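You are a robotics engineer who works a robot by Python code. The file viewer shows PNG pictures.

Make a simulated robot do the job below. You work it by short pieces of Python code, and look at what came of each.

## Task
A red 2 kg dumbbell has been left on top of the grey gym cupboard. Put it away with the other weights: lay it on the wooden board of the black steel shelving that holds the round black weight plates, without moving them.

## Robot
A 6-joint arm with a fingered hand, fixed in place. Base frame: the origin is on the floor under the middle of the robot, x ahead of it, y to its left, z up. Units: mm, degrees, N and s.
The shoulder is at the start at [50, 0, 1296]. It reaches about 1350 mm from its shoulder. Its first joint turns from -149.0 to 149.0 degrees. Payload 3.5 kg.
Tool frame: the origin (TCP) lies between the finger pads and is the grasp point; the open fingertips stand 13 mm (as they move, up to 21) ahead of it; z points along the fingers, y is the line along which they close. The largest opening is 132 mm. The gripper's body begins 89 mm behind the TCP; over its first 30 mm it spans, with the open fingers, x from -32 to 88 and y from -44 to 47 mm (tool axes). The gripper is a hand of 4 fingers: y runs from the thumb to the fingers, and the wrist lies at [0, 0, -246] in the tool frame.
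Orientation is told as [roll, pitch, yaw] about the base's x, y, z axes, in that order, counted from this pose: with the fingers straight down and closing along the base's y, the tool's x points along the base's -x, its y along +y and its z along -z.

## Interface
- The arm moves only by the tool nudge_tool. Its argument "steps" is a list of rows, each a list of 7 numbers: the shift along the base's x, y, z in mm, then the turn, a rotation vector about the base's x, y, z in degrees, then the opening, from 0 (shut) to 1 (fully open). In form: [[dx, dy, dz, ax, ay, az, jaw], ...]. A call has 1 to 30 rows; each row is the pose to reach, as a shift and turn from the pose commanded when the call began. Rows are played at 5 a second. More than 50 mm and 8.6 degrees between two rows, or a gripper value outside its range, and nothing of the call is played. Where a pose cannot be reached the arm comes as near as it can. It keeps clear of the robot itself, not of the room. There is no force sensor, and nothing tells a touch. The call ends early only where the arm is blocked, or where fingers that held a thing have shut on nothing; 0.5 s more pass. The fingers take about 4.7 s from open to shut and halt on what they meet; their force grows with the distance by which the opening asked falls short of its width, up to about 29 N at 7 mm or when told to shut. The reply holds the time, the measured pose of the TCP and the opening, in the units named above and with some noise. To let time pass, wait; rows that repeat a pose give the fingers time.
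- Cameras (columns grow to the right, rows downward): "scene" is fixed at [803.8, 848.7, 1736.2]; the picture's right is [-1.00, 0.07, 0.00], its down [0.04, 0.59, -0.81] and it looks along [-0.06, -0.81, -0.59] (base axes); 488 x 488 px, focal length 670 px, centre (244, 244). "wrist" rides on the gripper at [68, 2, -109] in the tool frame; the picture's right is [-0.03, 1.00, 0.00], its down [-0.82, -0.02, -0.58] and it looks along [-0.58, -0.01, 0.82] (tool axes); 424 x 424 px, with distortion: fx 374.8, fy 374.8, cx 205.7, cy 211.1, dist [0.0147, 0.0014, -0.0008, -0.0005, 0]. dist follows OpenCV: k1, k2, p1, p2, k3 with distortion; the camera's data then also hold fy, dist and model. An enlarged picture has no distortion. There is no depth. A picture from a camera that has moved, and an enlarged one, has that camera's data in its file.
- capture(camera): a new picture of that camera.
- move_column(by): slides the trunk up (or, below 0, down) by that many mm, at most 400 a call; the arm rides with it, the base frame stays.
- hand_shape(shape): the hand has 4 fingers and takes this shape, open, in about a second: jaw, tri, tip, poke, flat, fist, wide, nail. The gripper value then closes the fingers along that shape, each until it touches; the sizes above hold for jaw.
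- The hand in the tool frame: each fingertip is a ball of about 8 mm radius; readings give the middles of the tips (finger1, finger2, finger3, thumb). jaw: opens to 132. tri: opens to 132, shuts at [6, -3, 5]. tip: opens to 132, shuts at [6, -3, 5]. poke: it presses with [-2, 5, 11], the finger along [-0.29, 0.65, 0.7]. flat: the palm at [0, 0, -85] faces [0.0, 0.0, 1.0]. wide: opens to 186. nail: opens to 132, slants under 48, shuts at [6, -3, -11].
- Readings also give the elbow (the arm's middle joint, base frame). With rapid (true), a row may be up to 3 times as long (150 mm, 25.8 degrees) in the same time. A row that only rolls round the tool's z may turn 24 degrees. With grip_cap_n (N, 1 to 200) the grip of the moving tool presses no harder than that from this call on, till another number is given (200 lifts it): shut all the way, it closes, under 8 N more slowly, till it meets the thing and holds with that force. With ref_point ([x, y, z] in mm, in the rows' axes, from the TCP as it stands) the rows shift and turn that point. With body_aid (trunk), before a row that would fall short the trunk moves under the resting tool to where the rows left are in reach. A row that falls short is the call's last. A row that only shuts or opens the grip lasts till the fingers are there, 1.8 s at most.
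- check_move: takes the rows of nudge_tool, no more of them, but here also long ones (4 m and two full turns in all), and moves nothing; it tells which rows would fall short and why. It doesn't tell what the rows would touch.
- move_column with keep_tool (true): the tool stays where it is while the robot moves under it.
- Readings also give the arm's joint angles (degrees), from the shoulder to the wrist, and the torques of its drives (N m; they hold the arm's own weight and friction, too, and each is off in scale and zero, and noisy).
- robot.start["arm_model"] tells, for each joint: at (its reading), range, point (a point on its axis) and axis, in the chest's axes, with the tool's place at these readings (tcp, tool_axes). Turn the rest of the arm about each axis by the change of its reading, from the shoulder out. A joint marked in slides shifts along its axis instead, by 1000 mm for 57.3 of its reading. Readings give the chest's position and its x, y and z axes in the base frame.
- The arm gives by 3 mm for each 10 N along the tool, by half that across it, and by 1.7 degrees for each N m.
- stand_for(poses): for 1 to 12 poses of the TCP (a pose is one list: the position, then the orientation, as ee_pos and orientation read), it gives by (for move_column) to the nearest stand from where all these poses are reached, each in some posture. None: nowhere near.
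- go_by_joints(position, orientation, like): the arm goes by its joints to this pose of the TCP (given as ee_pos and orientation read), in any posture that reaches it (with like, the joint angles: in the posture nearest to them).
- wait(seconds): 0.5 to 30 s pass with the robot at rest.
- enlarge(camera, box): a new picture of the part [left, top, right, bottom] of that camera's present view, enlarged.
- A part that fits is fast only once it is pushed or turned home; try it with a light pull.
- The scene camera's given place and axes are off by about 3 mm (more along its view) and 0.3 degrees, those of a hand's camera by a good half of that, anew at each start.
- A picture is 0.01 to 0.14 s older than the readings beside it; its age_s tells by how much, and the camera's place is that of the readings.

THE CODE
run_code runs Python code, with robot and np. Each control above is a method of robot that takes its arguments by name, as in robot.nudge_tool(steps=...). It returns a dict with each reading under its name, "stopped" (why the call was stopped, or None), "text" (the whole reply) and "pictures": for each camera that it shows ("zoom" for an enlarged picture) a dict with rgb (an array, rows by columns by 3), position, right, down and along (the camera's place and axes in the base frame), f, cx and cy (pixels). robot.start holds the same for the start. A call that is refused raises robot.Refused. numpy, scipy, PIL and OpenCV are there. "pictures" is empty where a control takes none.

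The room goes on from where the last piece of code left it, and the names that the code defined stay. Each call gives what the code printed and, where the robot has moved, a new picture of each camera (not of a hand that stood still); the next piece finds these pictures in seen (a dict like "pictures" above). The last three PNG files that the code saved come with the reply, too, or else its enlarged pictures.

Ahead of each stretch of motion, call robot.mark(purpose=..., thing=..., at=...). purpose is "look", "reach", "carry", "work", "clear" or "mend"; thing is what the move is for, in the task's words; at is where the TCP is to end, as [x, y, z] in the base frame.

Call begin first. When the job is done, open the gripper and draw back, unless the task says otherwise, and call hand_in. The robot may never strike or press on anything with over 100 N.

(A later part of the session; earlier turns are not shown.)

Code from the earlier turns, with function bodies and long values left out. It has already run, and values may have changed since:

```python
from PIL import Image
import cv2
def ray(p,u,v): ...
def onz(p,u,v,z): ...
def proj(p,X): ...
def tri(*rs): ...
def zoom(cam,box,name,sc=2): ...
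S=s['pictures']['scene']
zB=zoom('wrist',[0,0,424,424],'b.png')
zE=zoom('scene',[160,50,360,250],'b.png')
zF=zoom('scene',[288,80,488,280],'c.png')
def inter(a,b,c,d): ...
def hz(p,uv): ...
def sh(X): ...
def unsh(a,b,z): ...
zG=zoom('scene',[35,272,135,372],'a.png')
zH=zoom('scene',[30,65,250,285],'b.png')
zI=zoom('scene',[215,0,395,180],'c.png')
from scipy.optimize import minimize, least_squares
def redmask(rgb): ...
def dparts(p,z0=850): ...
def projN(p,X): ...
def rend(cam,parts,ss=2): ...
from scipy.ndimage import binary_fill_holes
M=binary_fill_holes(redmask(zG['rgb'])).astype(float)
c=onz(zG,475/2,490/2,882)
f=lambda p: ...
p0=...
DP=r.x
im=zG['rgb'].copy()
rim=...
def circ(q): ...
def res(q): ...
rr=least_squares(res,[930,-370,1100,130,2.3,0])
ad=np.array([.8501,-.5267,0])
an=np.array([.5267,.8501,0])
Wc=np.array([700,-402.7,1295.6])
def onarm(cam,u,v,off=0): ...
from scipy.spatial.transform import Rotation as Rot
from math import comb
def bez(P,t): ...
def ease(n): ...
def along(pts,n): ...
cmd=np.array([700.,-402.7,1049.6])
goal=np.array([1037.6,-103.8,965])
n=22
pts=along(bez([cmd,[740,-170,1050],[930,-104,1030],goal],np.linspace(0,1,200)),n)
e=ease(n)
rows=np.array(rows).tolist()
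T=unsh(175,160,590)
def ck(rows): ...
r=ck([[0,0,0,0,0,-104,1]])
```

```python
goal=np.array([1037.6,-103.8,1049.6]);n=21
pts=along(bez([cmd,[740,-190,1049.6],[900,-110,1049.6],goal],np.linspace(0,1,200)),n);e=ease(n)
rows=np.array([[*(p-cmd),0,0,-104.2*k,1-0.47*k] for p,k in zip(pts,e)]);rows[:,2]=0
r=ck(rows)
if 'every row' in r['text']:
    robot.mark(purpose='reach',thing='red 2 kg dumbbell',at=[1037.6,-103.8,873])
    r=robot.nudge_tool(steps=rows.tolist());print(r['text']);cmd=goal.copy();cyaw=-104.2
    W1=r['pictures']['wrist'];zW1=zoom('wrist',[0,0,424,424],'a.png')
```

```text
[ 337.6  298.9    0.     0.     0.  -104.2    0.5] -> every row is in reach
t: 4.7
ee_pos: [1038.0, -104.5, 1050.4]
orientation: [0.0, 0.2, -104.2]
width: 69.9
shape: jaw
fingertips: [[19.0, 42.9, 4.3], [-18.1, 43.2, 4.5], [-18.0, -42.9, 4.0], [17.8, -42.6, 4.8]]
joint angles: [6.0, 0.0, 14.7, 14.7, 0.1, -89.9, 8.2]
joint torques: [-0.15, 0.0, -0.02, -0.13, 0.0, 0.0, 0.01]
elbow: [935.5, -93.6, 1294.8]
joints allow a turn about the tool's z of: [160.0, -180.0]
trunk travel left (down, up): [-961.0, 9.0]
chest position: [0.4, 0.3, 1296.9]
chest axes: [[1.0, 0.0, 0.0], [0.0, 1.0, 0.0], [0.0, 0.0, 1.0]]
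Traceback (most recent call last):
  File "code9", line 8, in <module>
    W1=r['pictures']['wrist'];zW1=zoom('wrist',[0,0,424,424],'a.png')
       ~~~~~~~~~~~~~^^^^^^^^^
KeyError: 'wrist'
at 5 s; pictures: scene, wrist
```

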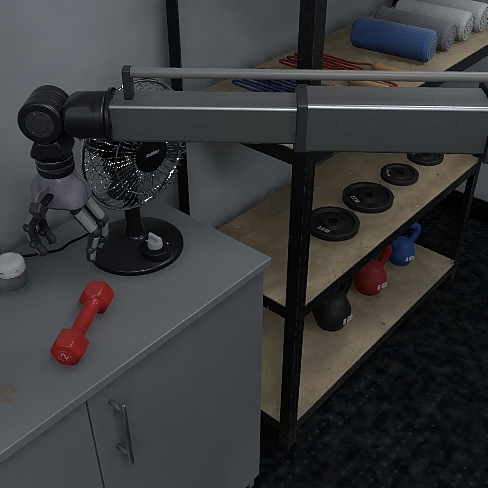

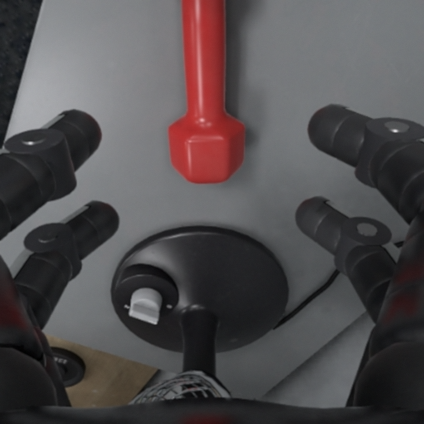

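```python
zW1=robot.enlarge(camera='wrist',box=[0,0,424,424])['pictures']['zoom']
def overlay(cam,parts,name):
    im=cv2.resize(cam['rgb'],None,fx=2,fy=2,interpolation=cv2.INTER_CUBIC)
    e=cv2.Canny((cv2.resize(rend(cam,parts),None,fx=2,fy=2)*255).astype(np.uint8),50,100)>0;im[e]=[0,255,0]
    Image.fromarray(im).save(name)
overlay(zW1,dparts(DP),'a.png')
M1=binary_fill_holes(redmask(zW1['rgb'])).astype(float);M1[220:]=0;M1[:,:140]=0;M1[:,280:]=0
def f2(p): 
    P=dparts(p[:8],p[8]);return np.abs(rend(zG,P)-M).sum()+3*np.abs(rend(zW1,P)-M1).sum()
p0=np.r_[DP,850]
for i in range(2):
    r=minimize(f2,p0,method='Nelder-Mead',options=dict(initial_simplex=np.vstack([p0,p0+np.eye(9)*2]),maxfev=900));p0=r.x;print(r.x,r.fun)
DP2=r.x
zJ=zoom('scene',[0,150,130,280],'b.png')
Rt=Rot.from_euler('xyz',[0,.2,-104.2],degrees=True).as_matrix()@np.diag([-1,1,-1])
tips=np.array([[19.0, 42.9, 4.3], [-18.1, 43.2, 4.5], [-18.0, -42.9, 4.0], [17.8, -42.6, 4.8]])@Rt.T+[1038,-104.5,1050.4]
print(projN(zJ,tips)*2,projN(zW1,tips)*2)
```

```text
[1037.4 -101.8   75.6  185.4   47.7   27.6   14.7    7.2  851.3] 2243.2078431372547
[1037.3 -101.7   75.8  186.    47.4   27.7   14.6    7.5  851.7] 2128.9098039215687
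[[315.8 768.4]
 [380.5 676.3]
 [729.6 712.8]
 [673.5 806.8]] [[679.4 258.3]
 [645.7 441.7]
 [193.2 453. ]
 [153.8 277.4]]
at 5 s; pictures: a.png, b.png
```

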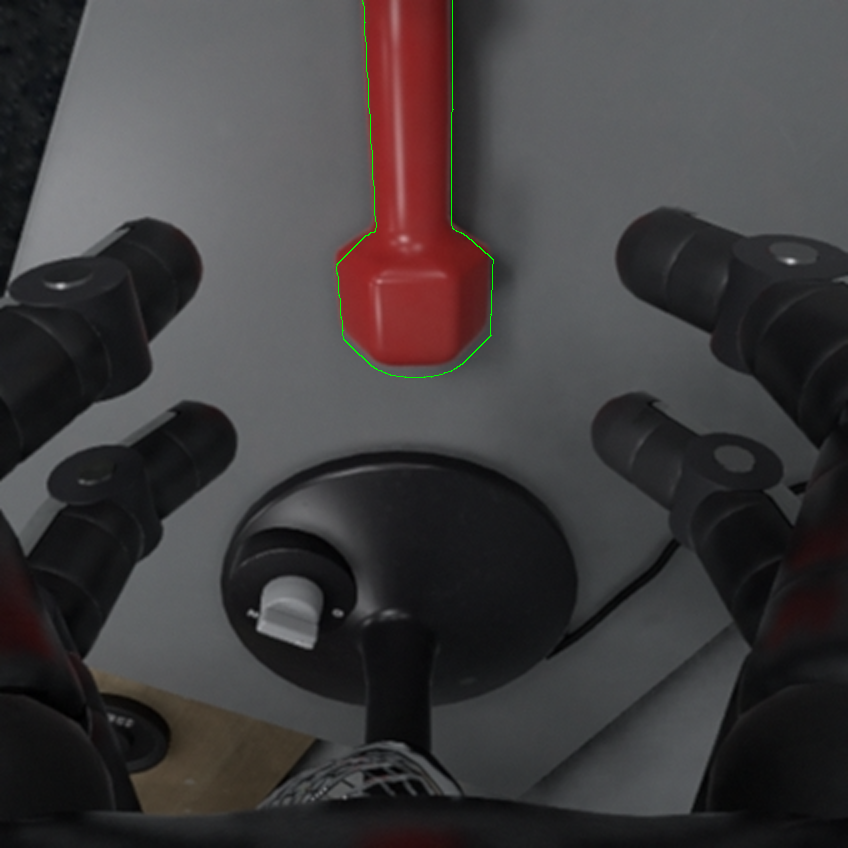

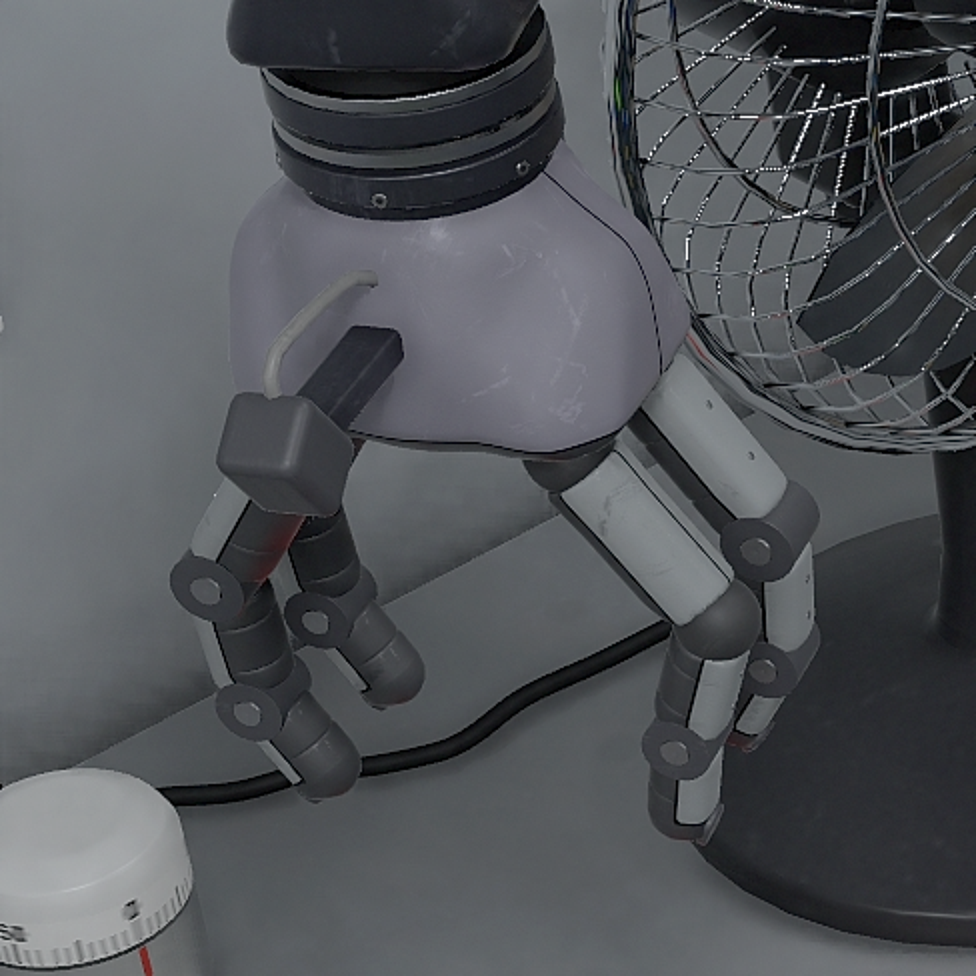

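```python
robot.mark(purpose='reach',thing='red 2 kg dumbbell',at=[1038,-103,874])
r=robot.move_column(by=-176);print(r['text'])
zW2=robot.enlarge(camera='wrist',box=[0,0,424,424])['pictures']['zoom']
overlay(zW2,dparts(DP2[:8],DP2[8]),'a.png')
zK=zoom('scene',[20,245,150,375],'b.png')
```

```text
t: 7.2
ee_pos: [1038.8, -104.2, 873.6]
orientation: [0.0, 0.2, -104.1]
width: 69.9
shape: jaw
fingertips: [[19.0, 42.9, 4.3], [-18.1, 43.2, 4.5], [-18.0, -42.9, 4.0], [17.8, -42.6, 4.8]]
joint angles: [6.0, 0.0, 14.7, 14.7, 0.1, -89.9, 8.2]
joint torques: [0.14, -0.01, 0.05, -0.26, 0.03, 0.0, 0.0]
elbow: [940.4, -93.9, 1121.5]
trunk travel left (down, up): [-785.0, 185.0]
chest position: [0.8, 0.2, 1120.0]
chest axes: [[1.0, 0.0, 0.0], [0.0, 1.0, 0.0], [0.0, 0.0, 1.0]]
at 7 s; pictures: scene, wrist, a.png, b.png
```

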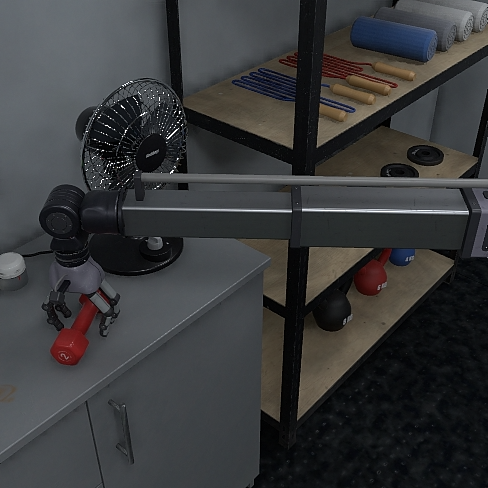

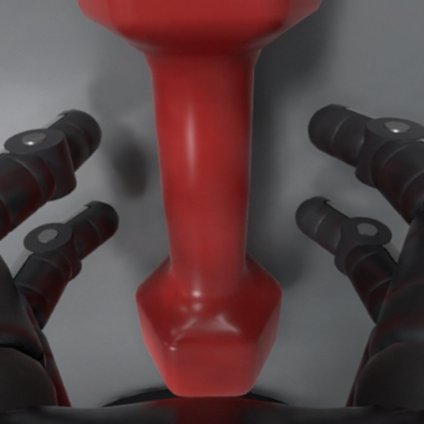

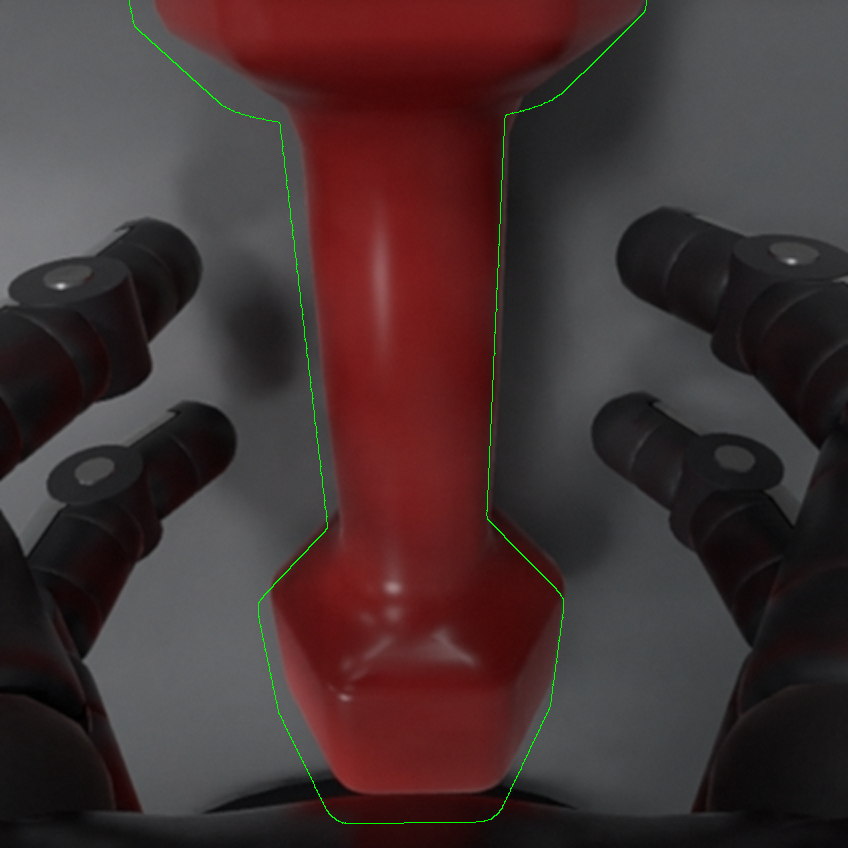

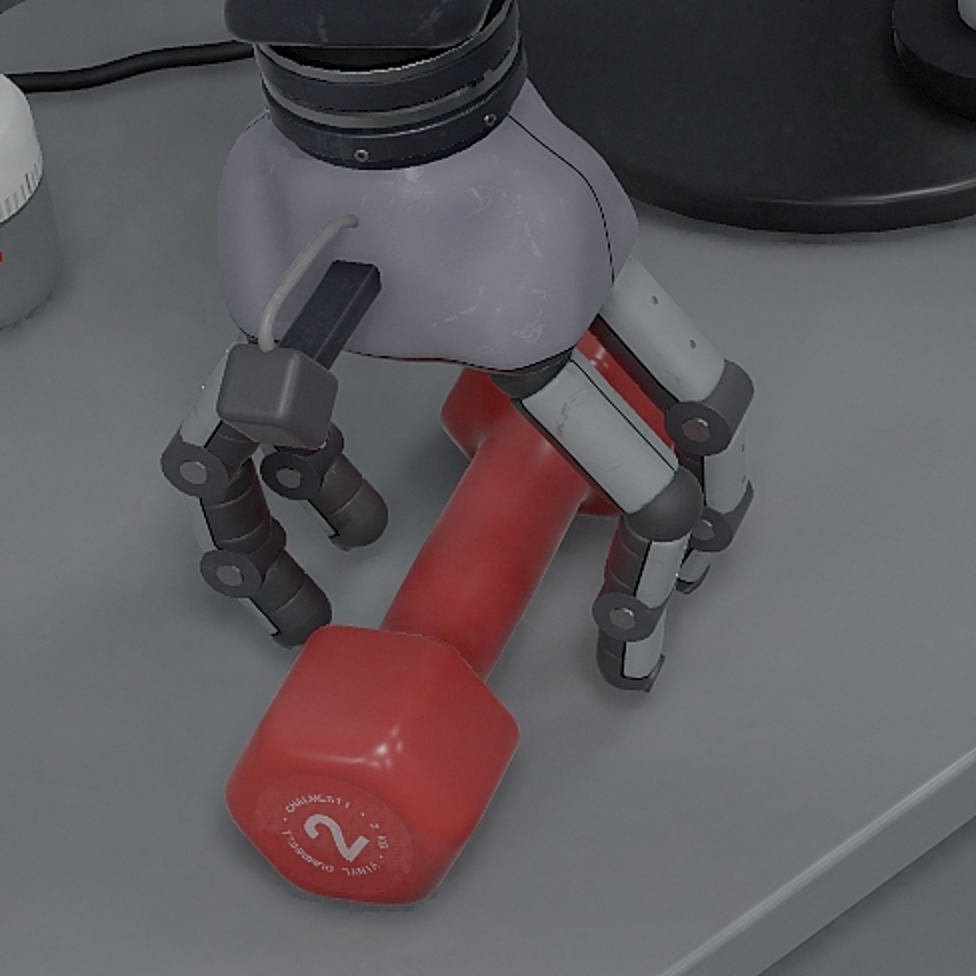

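```python
def mask2(z):
    m=redmask(z['rgb']);m[397:]=0
    n,l=cv2.connectedComponents(m.astype(np.uint8));m=l==l[180,215];return binary_fill_holes(m).astype(float)
M2=mask2(zW2)
def f3(p):
    P=dparts(np.r_[p[:3],DP[3:8]],p[3]);return np.abs(rend(zW2,P)-M2).sum()+2*np.abs(rend(zW1,P)-M1).sum()
def f4(p):
    P=dparts(np.r_[p[:3],DP[3:8]],p[3]);return np.abs(rend(zW2,P)-M2).sum()
for ff in (f3,f4):
    p0=np.r_[DP2[:3],850]
    r=minimize(ff,p0,method='Nelder-Mead',options=dict(initial_simplex=np.vstack([p0,p0+np.eye(4)*2]),maxfev=500));print(r.x,r.fun)
overlay(zW2,dparts(np.r_[r.x[:3],DP[3:8]],r.x[3]),'a.png');FIT2=r.x
```

```text
[1038.5 -101.6   75.6  845.1] 2170.972549019608
[1038.6 -101.6   75.8  845.3] 968.9843137254902
at 7 s; pictures: a.png
```

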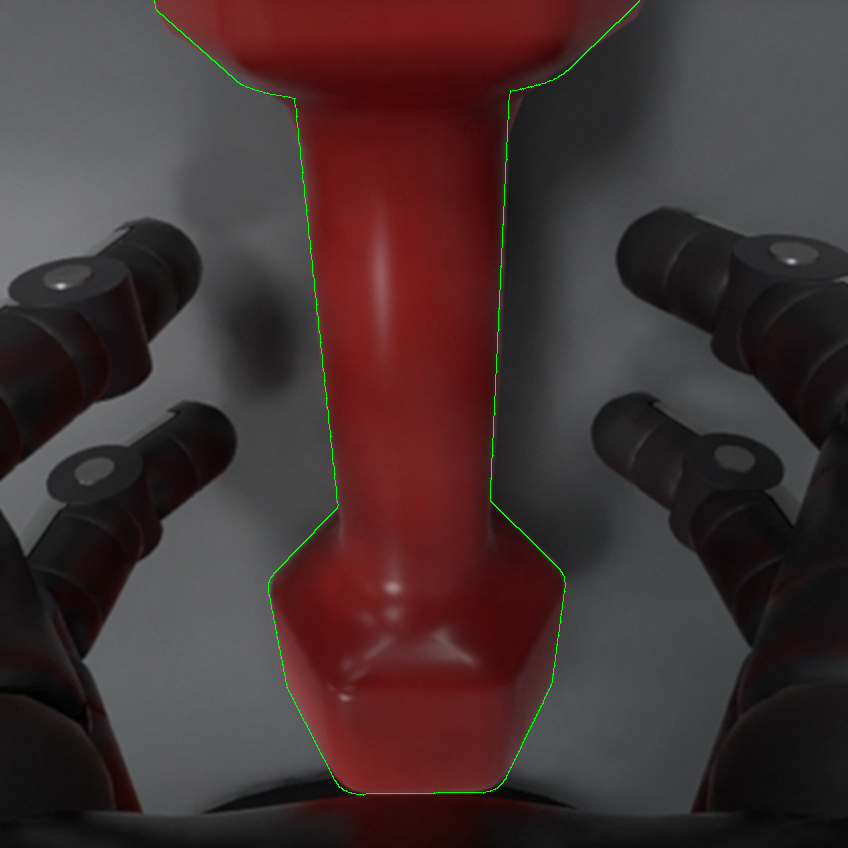

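```python
robot.mark(purpose='reach',thing='red 2 kg dumbbell',at=[1039,-102,869])
r=robot.move_column(by=-5);print(r['ee_pos'])
r=robot.nudge_tool(steps=[[0.3,2,0,0,0,0,0.45],[0.3,2,0,0,0,0,0]]);print(r['text']);G=r
zW3=zoom('wrist',[0,0,424,424],'a.png')
zK=zoom('scene',[20,245,150,375],'b.png')
```

```text
[1037.1, -103.2, 867.3]
t: 11.1
ee_pos: [1040.1, -100.6, 866.7]
orientation: [-0.1, 0.0, -104.2]
width: 8.7
shape: jaw
fingertips: [[18.1, 5.5, 1.8], [-17.8, 5.4, 2.6], [-18.1, -3.7, 0.6], [19.3, -3.7, 0.7]]
joint angles: [5.9, 0.0, 14.7, 14.7, 0.0, -90.0, 8.3]
joint torques: [0.09, 0.0, -0.49, -0.35, 0.05, -0.04, -0.02]
elbow: [938.9, -92.8, 1116.0]
joints allow a turn about the tool's z of: [160.0, -180.0]
trunk travel left (down, up): [-780.0, 190.0]
chest position: [2.0, -0.8, 1115.2]
chest axes: [[1.0, 0.0, -0.002], [0.0, 1.0, 0.0002], [0.002, -0.0002, 1.0]]
at 11 s; pictures: scene, wrist, a.png, b.png
```

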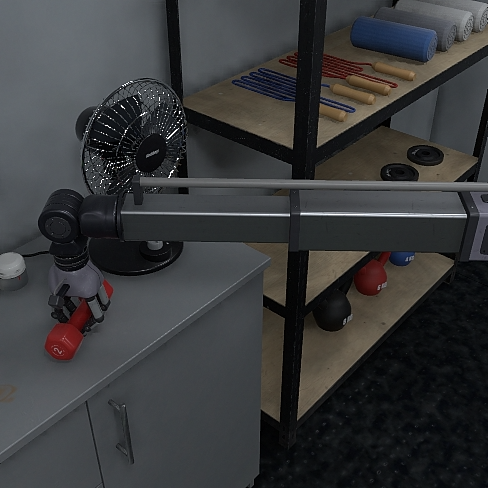

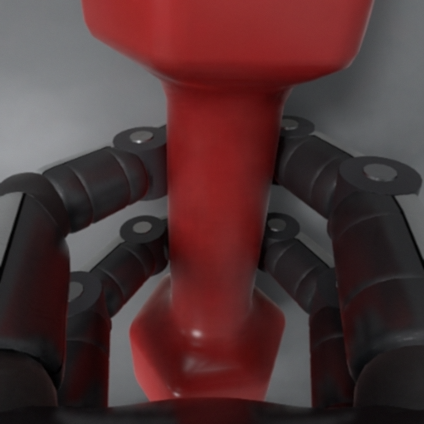

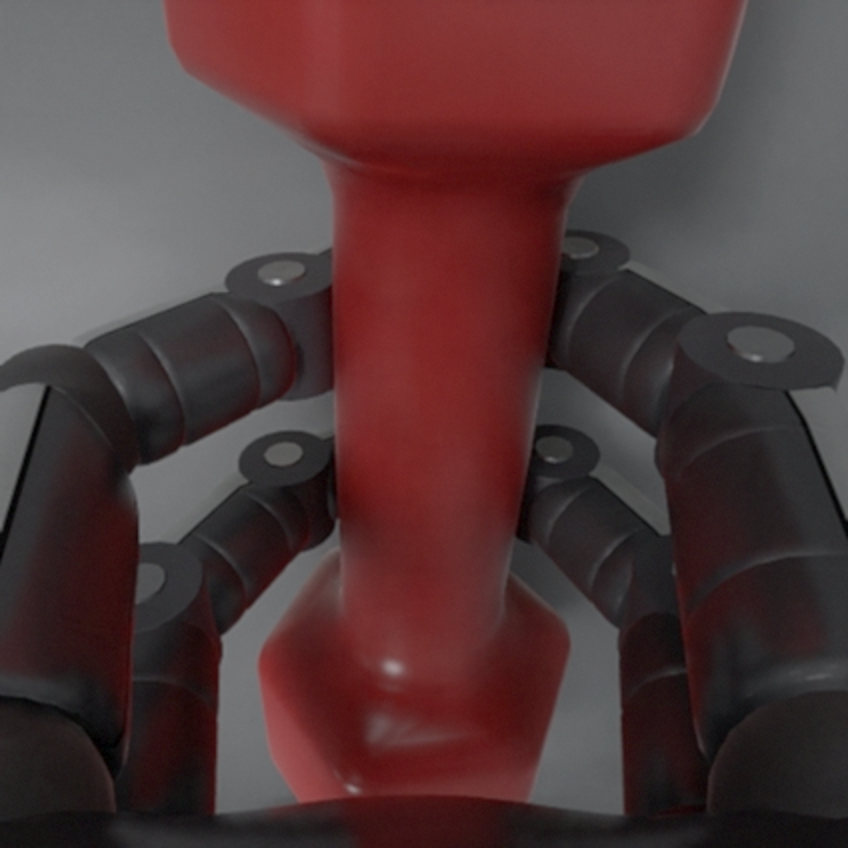

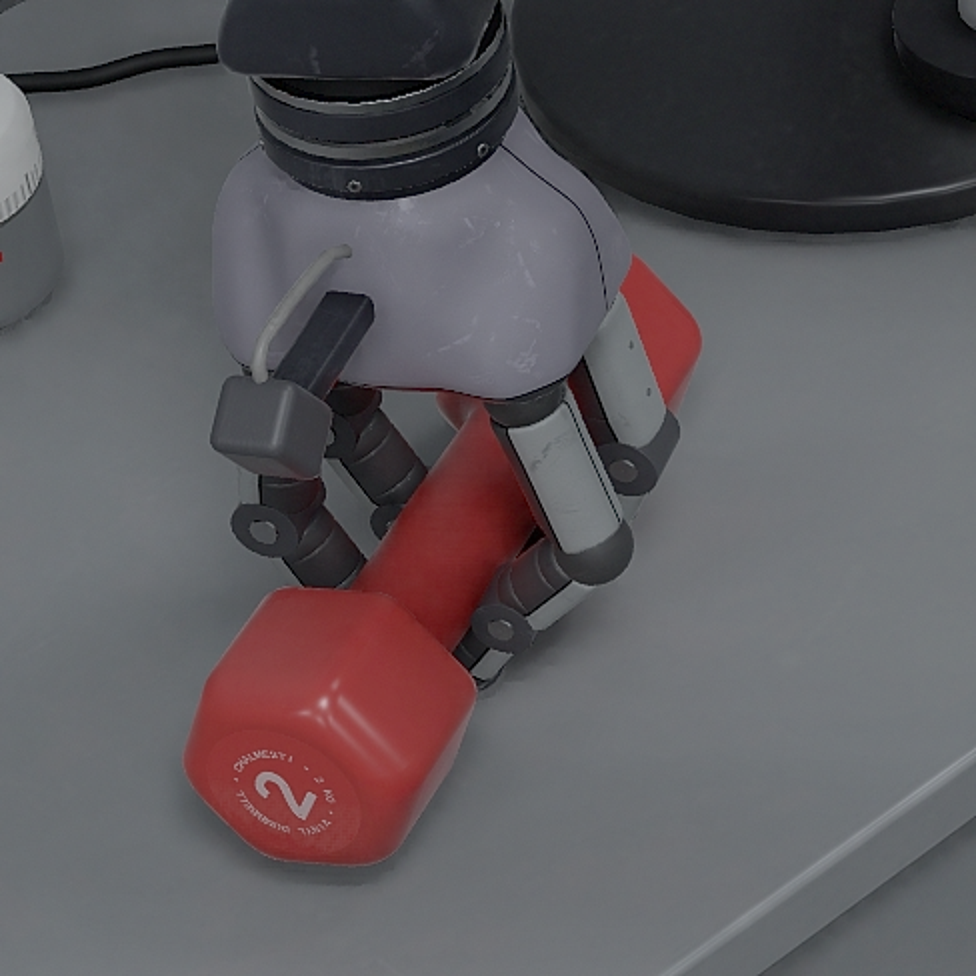

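```python
base=[P-np.array([0,0,DP[5]]) for P in dparts(np.r_[0,0,0,DP[3:8]],0)]
def d6(q):
    R=Rot.from_euler('xyz',q[3:6],degrees=True).as_matrix();return [P@R.T+q[:3] for P in base]
def mask3(z,seed=(180,220)):
    a=cv2.GaussianBlur(z['rgb'].astype(np.float32),(0,0),0.7)
    m=(a[...,0]>1.6*a[...,1]+6)&(a[...,0]>1.6*a[...,2]+6)&(a[...,0]>38);m[396:]=0
    m=cv2.morphologyEx(m.astype(np.uint8),cv2.MORPH_OPEN,np.ones((5,5)))
    n,l=cv2.connectedComponents(m);m=l==l[seed];return binary_fill_holes(m).astype(float)
def fit6(z,q0):
    Mk=mask3(z)
    ff=lambda q:np.abs(rend(z,d6(q))-Mk)[:396].sum()
    for i in range(3):
        r=minimize(ff,q0,method='Nelder-Mead',options=dict(initial_simplex=np.vstack([q0,q0+np.eye(6)*3]),maxfev=500));q0=r.x
    return r.x,r.fun
Q3,e_=fit6(zW3,np.array([1041,-101,888,-10,0,74.]));print(Q3,e_,Q3[:3]-G['ee_pos'])
overlay(zW3,d6(Q3),'a.png');overlay(zK,d6(Q3+[-1,-2.2,4.8,0,0,0]),'b.png')
# board height from both cameras: plate 1 rim and the board's front/back edges in the wrist picture
for z in (555,565,575): print(z,[sh(onz(zW1,u/2,v/2,z)) for u,v in[(315,740),(260,806)]], sh(onz(zW1,85,367,z+22)), sh(onz(zE,140,439,z)))
```

```text
[1043.1 -103.4  881.3    7.    -1.6   72. ] 2380.1529411764704 [ 3.  -2.8 14.6]
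555 [array([287.5, 415.8, 555. ]), array([488.8, 417.7, 555. ])] [336.7 227.6 577. ] [152.4 424.3 555. ]
565 [array([272.4, 409.8, 565. ]), array([470.5, 411.7, 565. ])] [320.3 224.6 587. ] [142.1 414.3 565. ]
575 [array([257.3, 403.8, 575. ]), array([452.1, 405.7, 575. ])] [303.8 221.7 597. ] [131.7 404.4 575. ]
at 11 s; pictures: a.png, b.png
```

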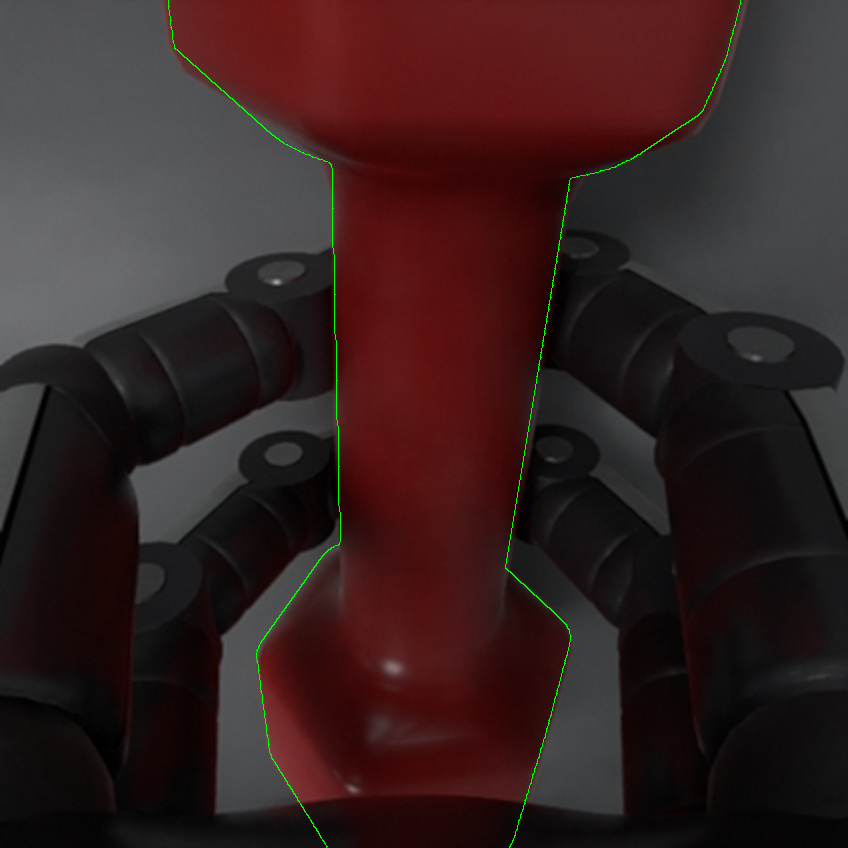

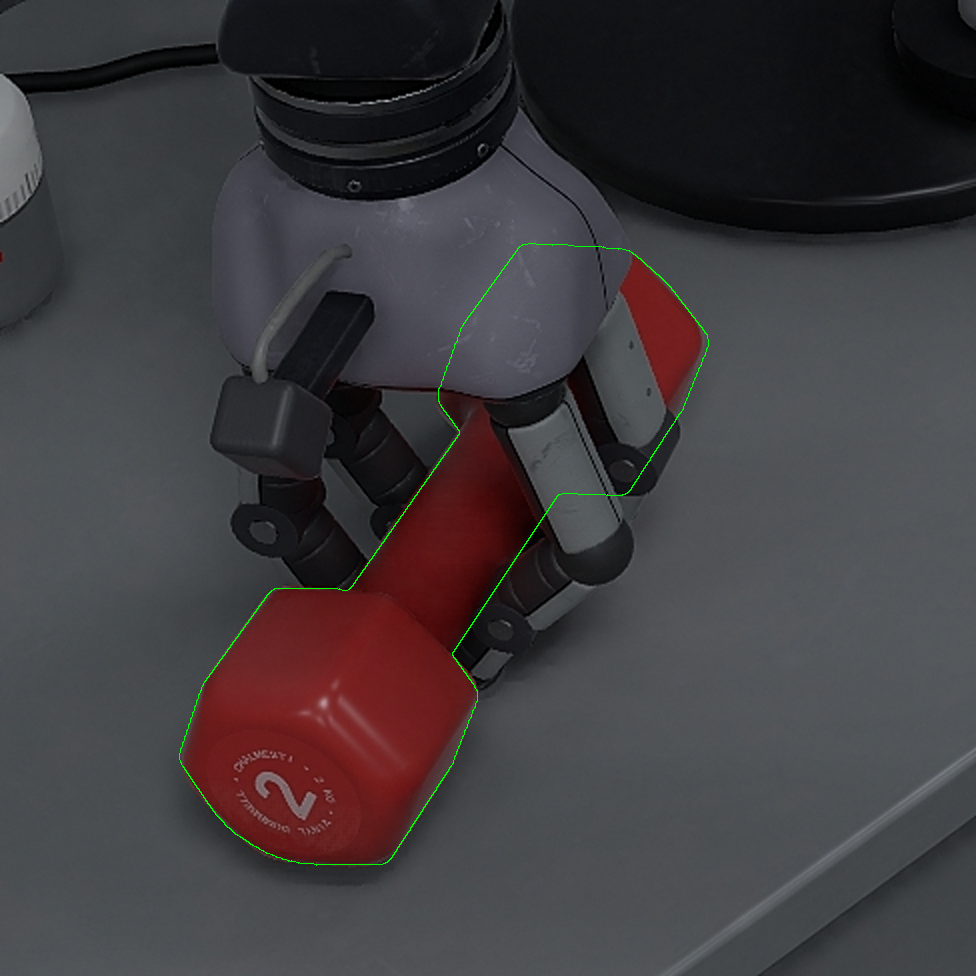

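```python
PRE=unsh(135,-150,0);FIN=unsh(165,170,0)
robot.mark(purpose='carry',thing='red 2 kg dumbbell',at=[float(FIN[0]),float(FIN[1]),582])
r=robot.move_column(by=55);print(r['text']);cur=np.array(r['ee_pos'])
zW4=robot.enlarge(camera='wrist',box=[0,0,424,424])['pictures']['zoom']
Q4,e_=fit6(zW4,Q3+[0,0,55,0,0,0]);print(Q4,e_,Q4[:3]-cur)
z=cur[2];n=30
pts=along(bez([cur,unsh(-450,-120,z),unsh(-200,-185,z),PRE+[0,0,z]],np.linspace(0,1,200)),n);e=ease(n)
rowsC=np.array([[*(p-cur),0,0,61.2*k,0] for p,k in zip(pts,e)]);rowsC[:,2]=0
for p,k in list(zip(pts,e))[::2]:
    X=np.vstack(d6(np.r_[p+[0,0,15],7,0,72+61.2*k]))
    print(sh(p),'r',round(np.hypot(p[0]-50,p[1])),'post',round(min(np.linalg.norm((X-unsh(a,0,0))[:,:2],axis=1).min() for a in(0,19,38))),'fan',round(np.linalg.norm(X[:,:2]-[956,-363],axis=1).min()-105))
ck(rowsC);print(proj(S,FIN+[0,0,580]))
```

```text
t: 12.5
ee_pos: [1040.1, -101.7, 928.4]
orientation: [-0.1, 0.0, -104.2]
width: 8.1
shape: jaw
fingertips: [[18.1, 5.5, 1.8], [-17.8, 5.4, 2.6], [-18.1, -3.7, 0.6], [19.3, -3.7, 0.7]]
joint angles: [5.9, 0.0, 14.7, 14.7, 0.0, -90.0, 8.3]
joint torques: [0.0, -0.01, 0.05, -0.05, 0.08, 0.1, 0.0]
elbow: [939.3, -92.2, 1175.0]
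trunk travel left (down, up): [-835.0, 135.0]
chest position: [0.9, 0.3, 1176.6]
chest axes: [[1.0, 0.0, -0.0017], [0.0, 1.0, 0.0002], [0.0017, -0.0002, 1.0]]
[1043.4 -101.6  944.     7.6   -1.6   71.5] 1760.250980392157 [ 3.3  0.1 15.6]
[-567.7   86.8  928.4] r 993 post 487 fan 76
[-558.9   72.1  928.4] r 976 post 476 fan 75
[-540.1   44.4  928.4] r 943 post 455 fan 74
[-509.2    7.1  928.4] r 894 post 422 fan 76
[-464.5  -34.7  928.4] r 834 post 378 fan 86
[-405.7  -75.   928.4] r 766 post 325 fan 105
[-335.1 -108.9  928.4] r 697 post 264 fan 133
[-257.  -133.6  928.4] r 634 post 200 fan 168
[-176.5 -149.1  928.4] r 583 post 138 fan 210
[ -98.5 -156.9  928.4] r 548 post 89 fan 255
[ -27.2 -159.   928.4] r 530 post 67 fan 299
[  34.  -157.6  928.4] r 524 post 62 fan 339
[  82.4 -154.7  928.4] r 527 post 67 fan 372
[ 115.8 -151.9  928.4] r 532 post 82 fan 395
[ 132.9 -150.2  928.4] r 536 post 92 fan 407
[-667.6 -326.6    0.     0.     0.    61.2    0. ] -> would fall short: row 16 (row 16: the arm can't take that pose from this posture; short by 11.0 mm and 1.0 degrees; another posture of the arm reaches the last pose; with body_aid the robot looks for a place from which the rows are in reach)
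[285.1 254.2]
at 13 s; pictures: scene, wrist, 052_zoom.png
```

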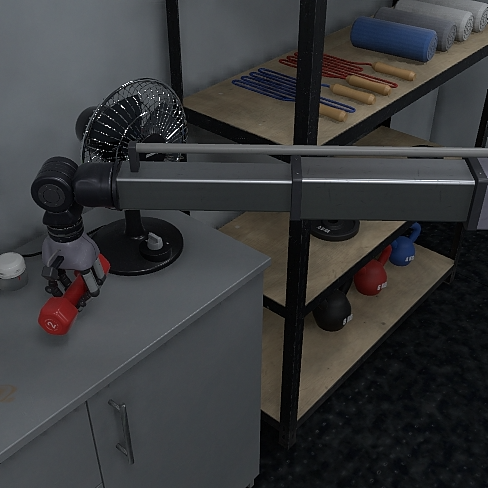

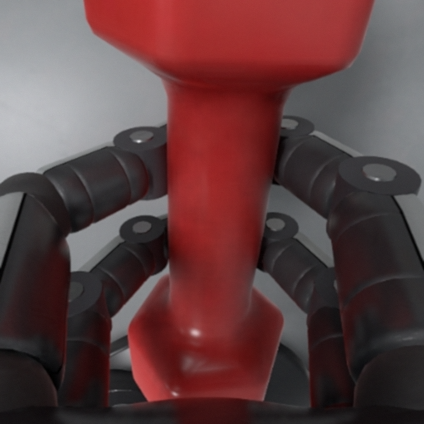

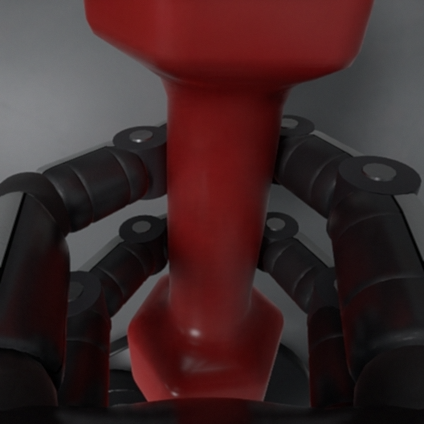

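```python
ck(rowsC);ck(rowsC[:16]);ck(rowsC[15:16]);ck(rowsC[14:17]);ck(rowsC[::2])
def mk(c1,c2,n,yawt=61.2):
    pts=along(bez([cur,unsh(*c1,z),unsh(*c2,z),PRE+[0,0,z]],np.linspace(0,1,200)),n);e=ease(n)
    R=np.array([[*(p-cur),0,0,yawt*k,0] for p,k in zip(pts,e)]);R[:,2]=0;return R
for n in (29,28): ck(mk((-450,-120),(-200,-185),n))
ck(mk((-440,-110),(-200,-185),30))
print(np.diff(rowsC,axis=0)[12:18])
```

```text
[-667.6 -326.6    0.     0.     0.    61.2    0. ] -> would fall short: row 16 (row 16: the arm can't take that pose from this posture; short by 11.0 mm and 1.0 degrees; another posture of the arm reaches the last pose; with body_aid the robot looks for a place from which the rows are in reach)
[-412.7  -84.1    0.     0.     0.    33.8    0. ] -> would fall short: row 16 (row 16: the arm can't take that pose from this posture; short by 11.0 mm and 1.0 degrees; another posture of the arm reaches the last pose; with body_aid the robot looks for a place from which the rows are in reach)
[-412.7  -84.1    0.     0.     0.    33.8    0. ] -> every row is in reach
[-445.9 -107.7    0.     0.     0.    37.     0. ] -> every row is in reach
[-666.2 -325.     0.     0.     0.    61.     0. ] -> would fall short: row 10 (row 10: the arm can't take that pose from this posture; short by 10.0 mm and 1.0 degrees; another posture of the arm reaches the last pose; with body_aid the robot looks for a place from which the rows are in reach)
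[-667.6 -326.6    0.     0.     0.    61.2    0. ] -> would fall short: row 16 (row 16: the arm can't take that pose from this posture; short by 11.0 mm and 1.0 degrees; another posture of the arm reaches the last pose; with body_aid the robot looks for a place from which the rows are in reach)
[-667.6 -326.6    0.     0.     0.    61.2    0. ] -> would fall short: row 16 (row 16: the arm can't take that pose from this posture; short by 11.0 mm and 1.0 degrees; another posture of the arm reaches the last pose; with body_aid the robot looks for a place from which the rows are in reach)
[-667.6 -326.6    0.     0.     0.    61.2    0. ] -> would fall short: row 16 (row 16: the arm can't take that pose from this posture; short by 11.0 mm and 1.0 degrees; another posture of the arm reaches the last pose; with body_aid the robot looks for a place from which the rows are in reach)
[[-36.8 -17.5   0.    0.    0.    3.2   0. ]
 [-36.  -20.    0.    0.    0.    3.2   0. ]
 [-34.8 -22.1   0.    0.    0.    3.2   0. ]
 [-33.2 -23.6   0.    0.    0.    3.2   0. ]
 [-31.4 -24.5   0.    0.    0.    3.1   0. ]
 [-29.4 -24.9   0.    0.    0.    3.    0. ]]
at 13 s; pictures: scene, wrist
```

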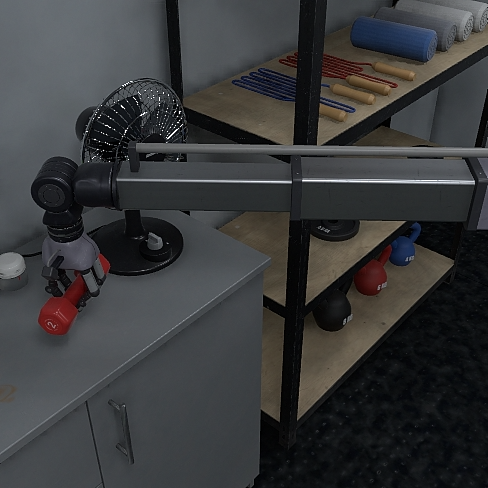

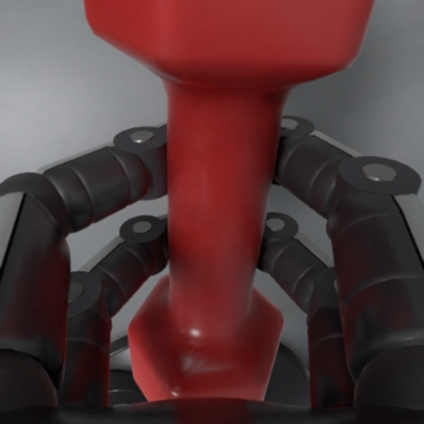

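```python
for dz in (-2,-1,0.5,1.1,1.5,2,3):
    R=rowsC.copy();R[:,2]=dz*R[:,0]/R[-1,0];ck(R)
```

```text
[-667.6 -326.6   -2.     0.     0.    61.2    0. ] -> every row is in reach
[-667.6 -326.6   -1.     0.     0.    61.2    0. ] -> every row is in reach
[-667.6 -326.6    0.5    0.     0.    61.2    0. ] -> would fall short: row 16 (row 16: the arm can't take that pose from this posture; short by 21.0 mm and 2.0 degrees; another posture of the arm reaches the last pose; with body_aid the robot looks for a place from which the rows are in reach)
[-667.6 -326.6    1.1    0.     0.    61.2    0. ] -> would fall short: row 16, 17, 18, 19, 21, 25, 26, 27 (row 16: the arm can't take that pose from this posture; short by 32.0 mm and 2.0 degrees; another posture of the arm reaches the last pose; with body_aid the robot looks for a place from which the rows are in reach)
[-667.6 -326.6    1.5    0.     0.    61.2    0. ] -> would fall short: row 14, 16, 17, 18, 19, 21, 24, 25, 26, 27 (row 14: the arm can't take that pose from this posture; short by 10.0 mm and 1.0 degrees; no clear posture reaches the last pose from here; with body_aid the robot looks for a place from which the rows are in reach)
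[-667.6 -326.6    2.     0.     0.    61.2    0. ] -> would fall short: row 14, 15, 16, 17, 18, 19, 21, 22, 23, 24, 25, 26, 27, 29, 30 (row 14: the arm can't take that pose from this posture; short by 10.0 mm and 1.0 degrees; no clear posture reaches the last pose from here; with body_aid the robot looks for a place from which the rows are in reach)
[-667.6 -326.6    3.     0.     0.    61.2    0. ] -> would fall short: row 14, 15, 16, 17, 18, 19, 20, 21, 22, 23, 24, 25, 26, 27, 28, 29, 30 (row 14: the arm can't take that pose from this posture; short by 30.0 mm and 2.0 degrees; no clear posture reaches the last pose from here; with body_aid the robot looks for a place from which the rows are in reach)
at 13 s; pictures: scene, wrist
```

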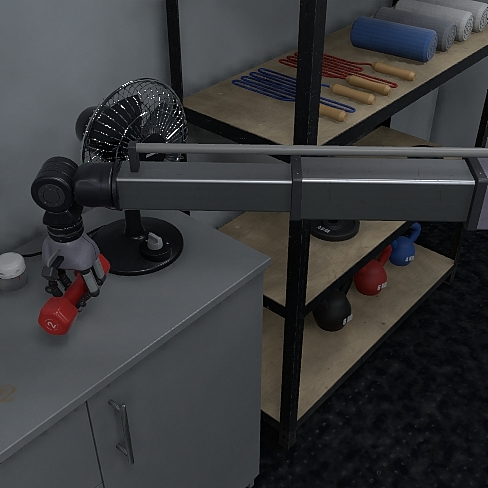

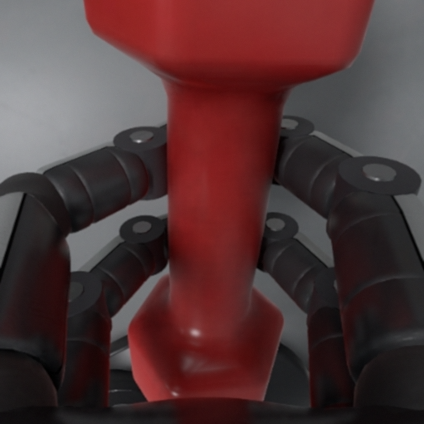

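```python
R=rowsC.copy();R[:,2]=-1.2*R[:,0]/R[-1,0]
if 'every row' in ck(R)['text']:
    robot.mark(purpose='carry',thing='red 2 kg dumbbell',at=[float(FIN[0]),float(FIN[1]),582])
    r=robot.nudge_tool(steps=R.tolist());print(r['text'],r['stopped']);cur=np.array(r['ee_pos']);print(sh(cur))
    zW5=zoom('wrist',[0,0,424,424],'a.png')
```

```text
[-667.6 -326.6   -1.2    0.     0.    61.2    0. ] -> every row is in reach
t: 18.8
ee_pos: [372.1, -429.5, 927.5]
orientation: [0.0, -0.1, -43.2]
width: 6.5
shape: jaw
fingertips: [[18.1, 5.5, 1.8], [-17.8, 5.4, 2.6], [-18.1, -3.7, 0.6], [18.7, -4.0, 2.2]]
joint angles: [53.2, 0.0, 1.6, 1.6, 0.0, -89.9, -100.0]
joint torques: [0.22, -0.01, -0.45, -0.36, 0.12, -0.09, 0.0]
elbow: [310.9, -348.0, 1176.5]
joints allow a turn about the tool's z of: [270.0, -70.0]
trunk travel left (down, up): [-835.0, 135.0]
chest position: [0.3, 0.9, 1175.8]
chest axes: [[1.0, 0.0, -0.0006], [0.0, 1.0, 0.0008], [0.0006, -0.0008, 1.0]] None
[ 136.1 -149.5  927.5]
at 19 s; pictures: scene, wrist, a.png
```

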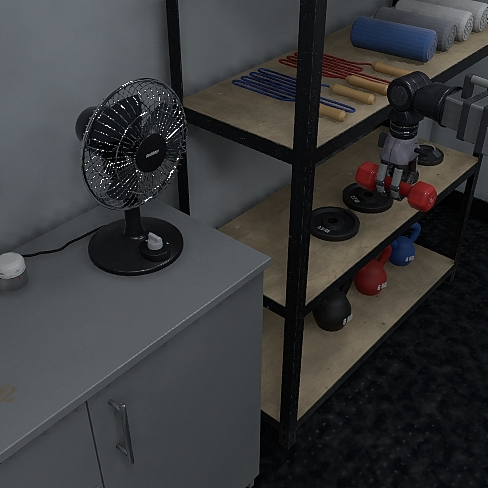

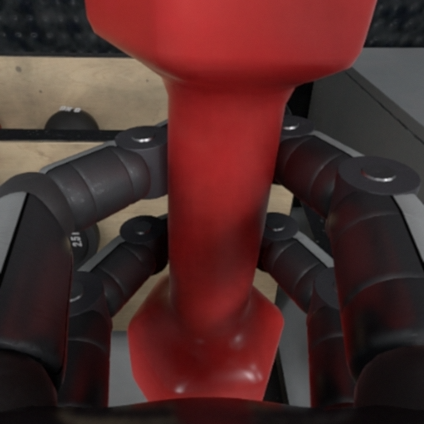

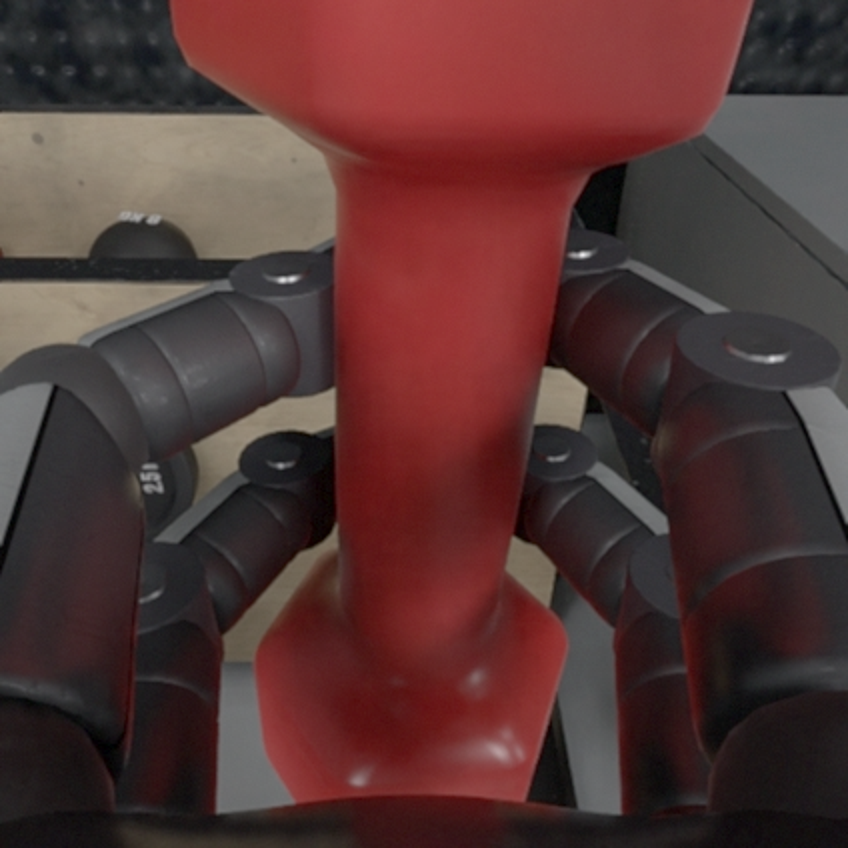

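```python
for z in (555,560,565,570):
    print(z,'wrist front',sh(onz(zW5,50,282/2,z)),'back',sh(onz(zW5,119,662/2,z)),'side',sh(onz(zW5,585/2,400/2,z)),'| scene front',sh(onz(zF,233/2,975/2,z)),'back',sh(onz(zE,140,439,z)))
robot.mark(purpose='carry',thing='red 2 kg dumbbell',at=[float(FIN[0]),float(FIN[1]),582])
r=robot.move_column(by=-312);print(r['text'],r['stopped']);cur=np.array(r['ee_pos']);print(sh(cur))
zW6=zoom('wrist',[0,0,424,424],'a.png')
zL=zoom('scene',[258,120,488,350],'b.png')
```

```text
555 wrist front [351.    7.8 555. ] back [306.2 426.1 555. ] side [ -0.2 102.4 555. ] | scene front [191.4   9.7 555. ] back [152.4 424.3 555. ]
560 wrist front [348.8   5.4 560. ] back [304.4 419.4 560. ] side [  1.2  99.  560. ] | scene front [186.1   6.5 560. ] back [147.3 419.3 560. ]
565 wrist front [346.6   3.1 565. ] back [302.7 412.7 565. ] side [  2.6  95.7 565. ] | scene front [180.7   3.3 565. ] back [142.1 414.3 565. ]
570 wrist front [344.3   0.7 570. ] back [300.9 406.  570. ] side [  4.1  92.4 570. ] | scene front [175.4   0.1 570. ] back [136.9 409.4 570. ]
t: 23.3
ee_pos: [372.4, -428.2, 616.4]
orientation: [0.0, -0.1, -43.2]
width: 6.5
shape: jaw
fingertips: [[18.1, 5.5, 1.8], [-17.8, 5.4, 2.6], [-18.1, -3.7, 0.6], [18.7, -4.0, 2.2]]
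joint angles: [53.1, 0.0, 1.6, 1.6, 0.0, -89.8, -99.9]
joint torques: [0.07, -0.01, 0.22, 0.13, 0.04, -0.05, 0.0]
elbow: [311.0, -350.0, 866.8]
trunk travel left (down, up): [-523.0, 447.0]
chest position: [0.9, 0.0, 864.0]
chest axes: [[1.0, 0.0, -0.0007], [0.0, 1.0, 0.0008], [0.0007, -0.0008, 1.0]] None
[ 135.  -150.2  616.4]
at 23 s; pictures: scene, wrist, a.png, b.png
```

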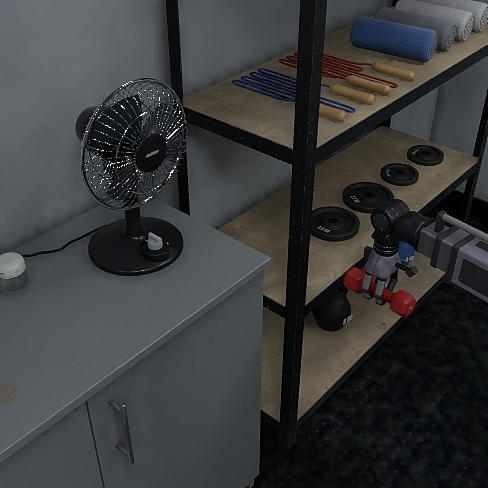

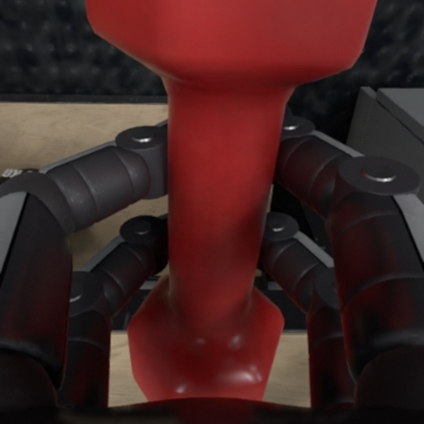

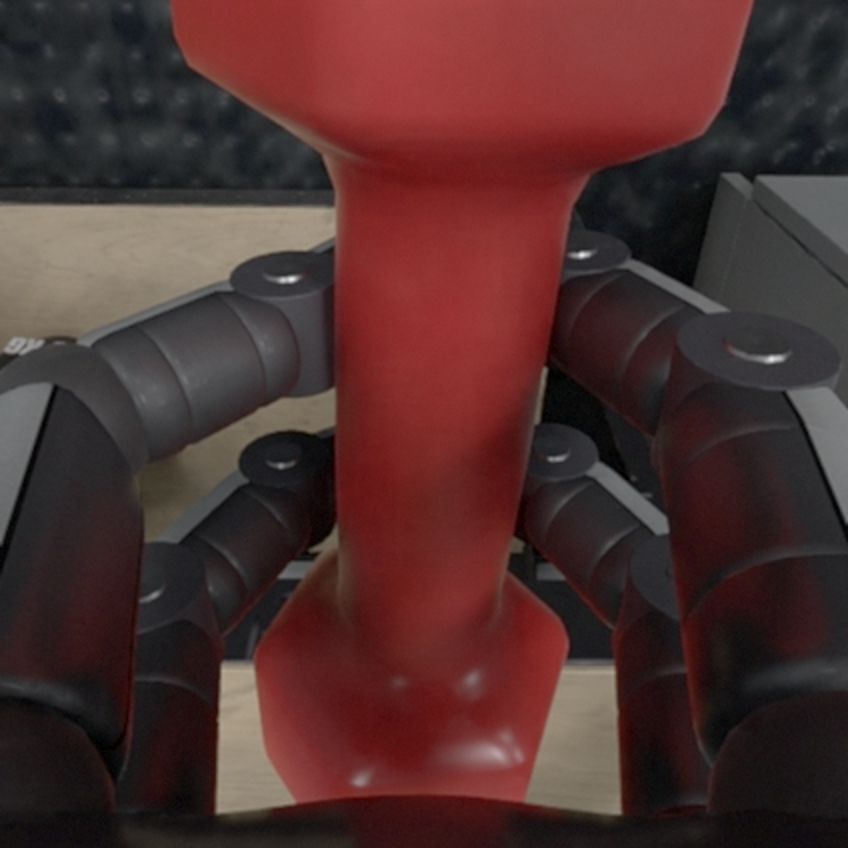

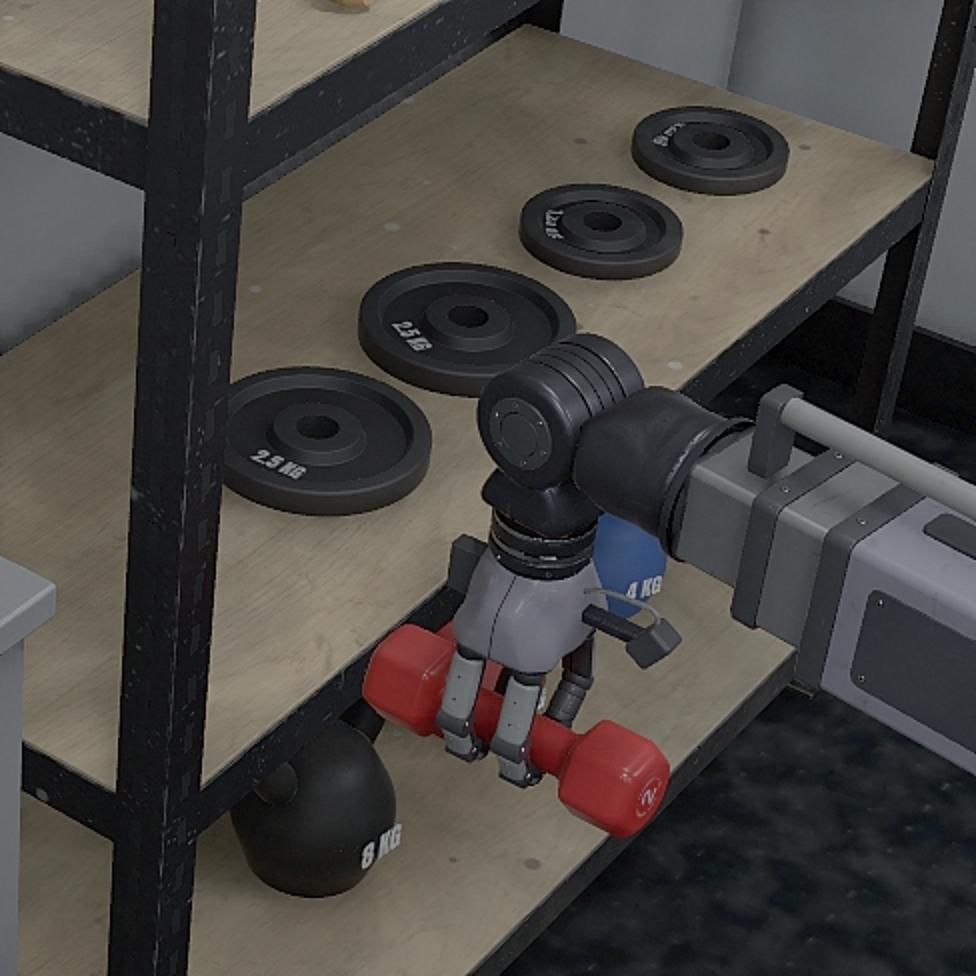

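```python
for z in (555,560,565,570):
    print(z,sh(onz(zW6,119,669/2,z)),sh(onz(zW6,295,668/2,z)))
Q6,e_=fit6(zW6,np.r_[cur+[2,2,15],7,-1.6,132.5]);print(Q6,e_,Q6[:3]-cur,'lowest',np.vstack(d6(Q6))[:,2].min()-cur[2])
d=FIN-PRE
for dz in (0,-0.5,-1):
    RI=np.array([[d[0]*k,d[1]*k,dz*k,0,0,0,0] for k in ease(18)]);ck(RI)
```

```text
555 [197.9  14.6 555. ] [ 69.3  12.6 555. ]
560 [196.1   7.8 560. ] [ 71.3   5.8 560. ]
565 [194.3   1.  565. ] [ 73.3  -0.9 565. ]
570 [192.6  -5.8 570. ] [ 75.2  -7.6 570. ]
[ 372.7 -425.3  633.9    7.6   -2.2  132.6] 1483.8823529411766 [ 0.3  2.9 17.5] lowest -14.971280040140414
[ 204.2 -248.2    0.     0.     0.     0.     0. ] -> every row is in reach
[ 204.2 -248.2   -0.5    0.     0.     0.     0. ] -> every row is in reach
[ 204.2 -248.2   -1.     0.     0.     0.     0. ] -> every row is in reach
at 23 s; pictures: scene, wrist
```

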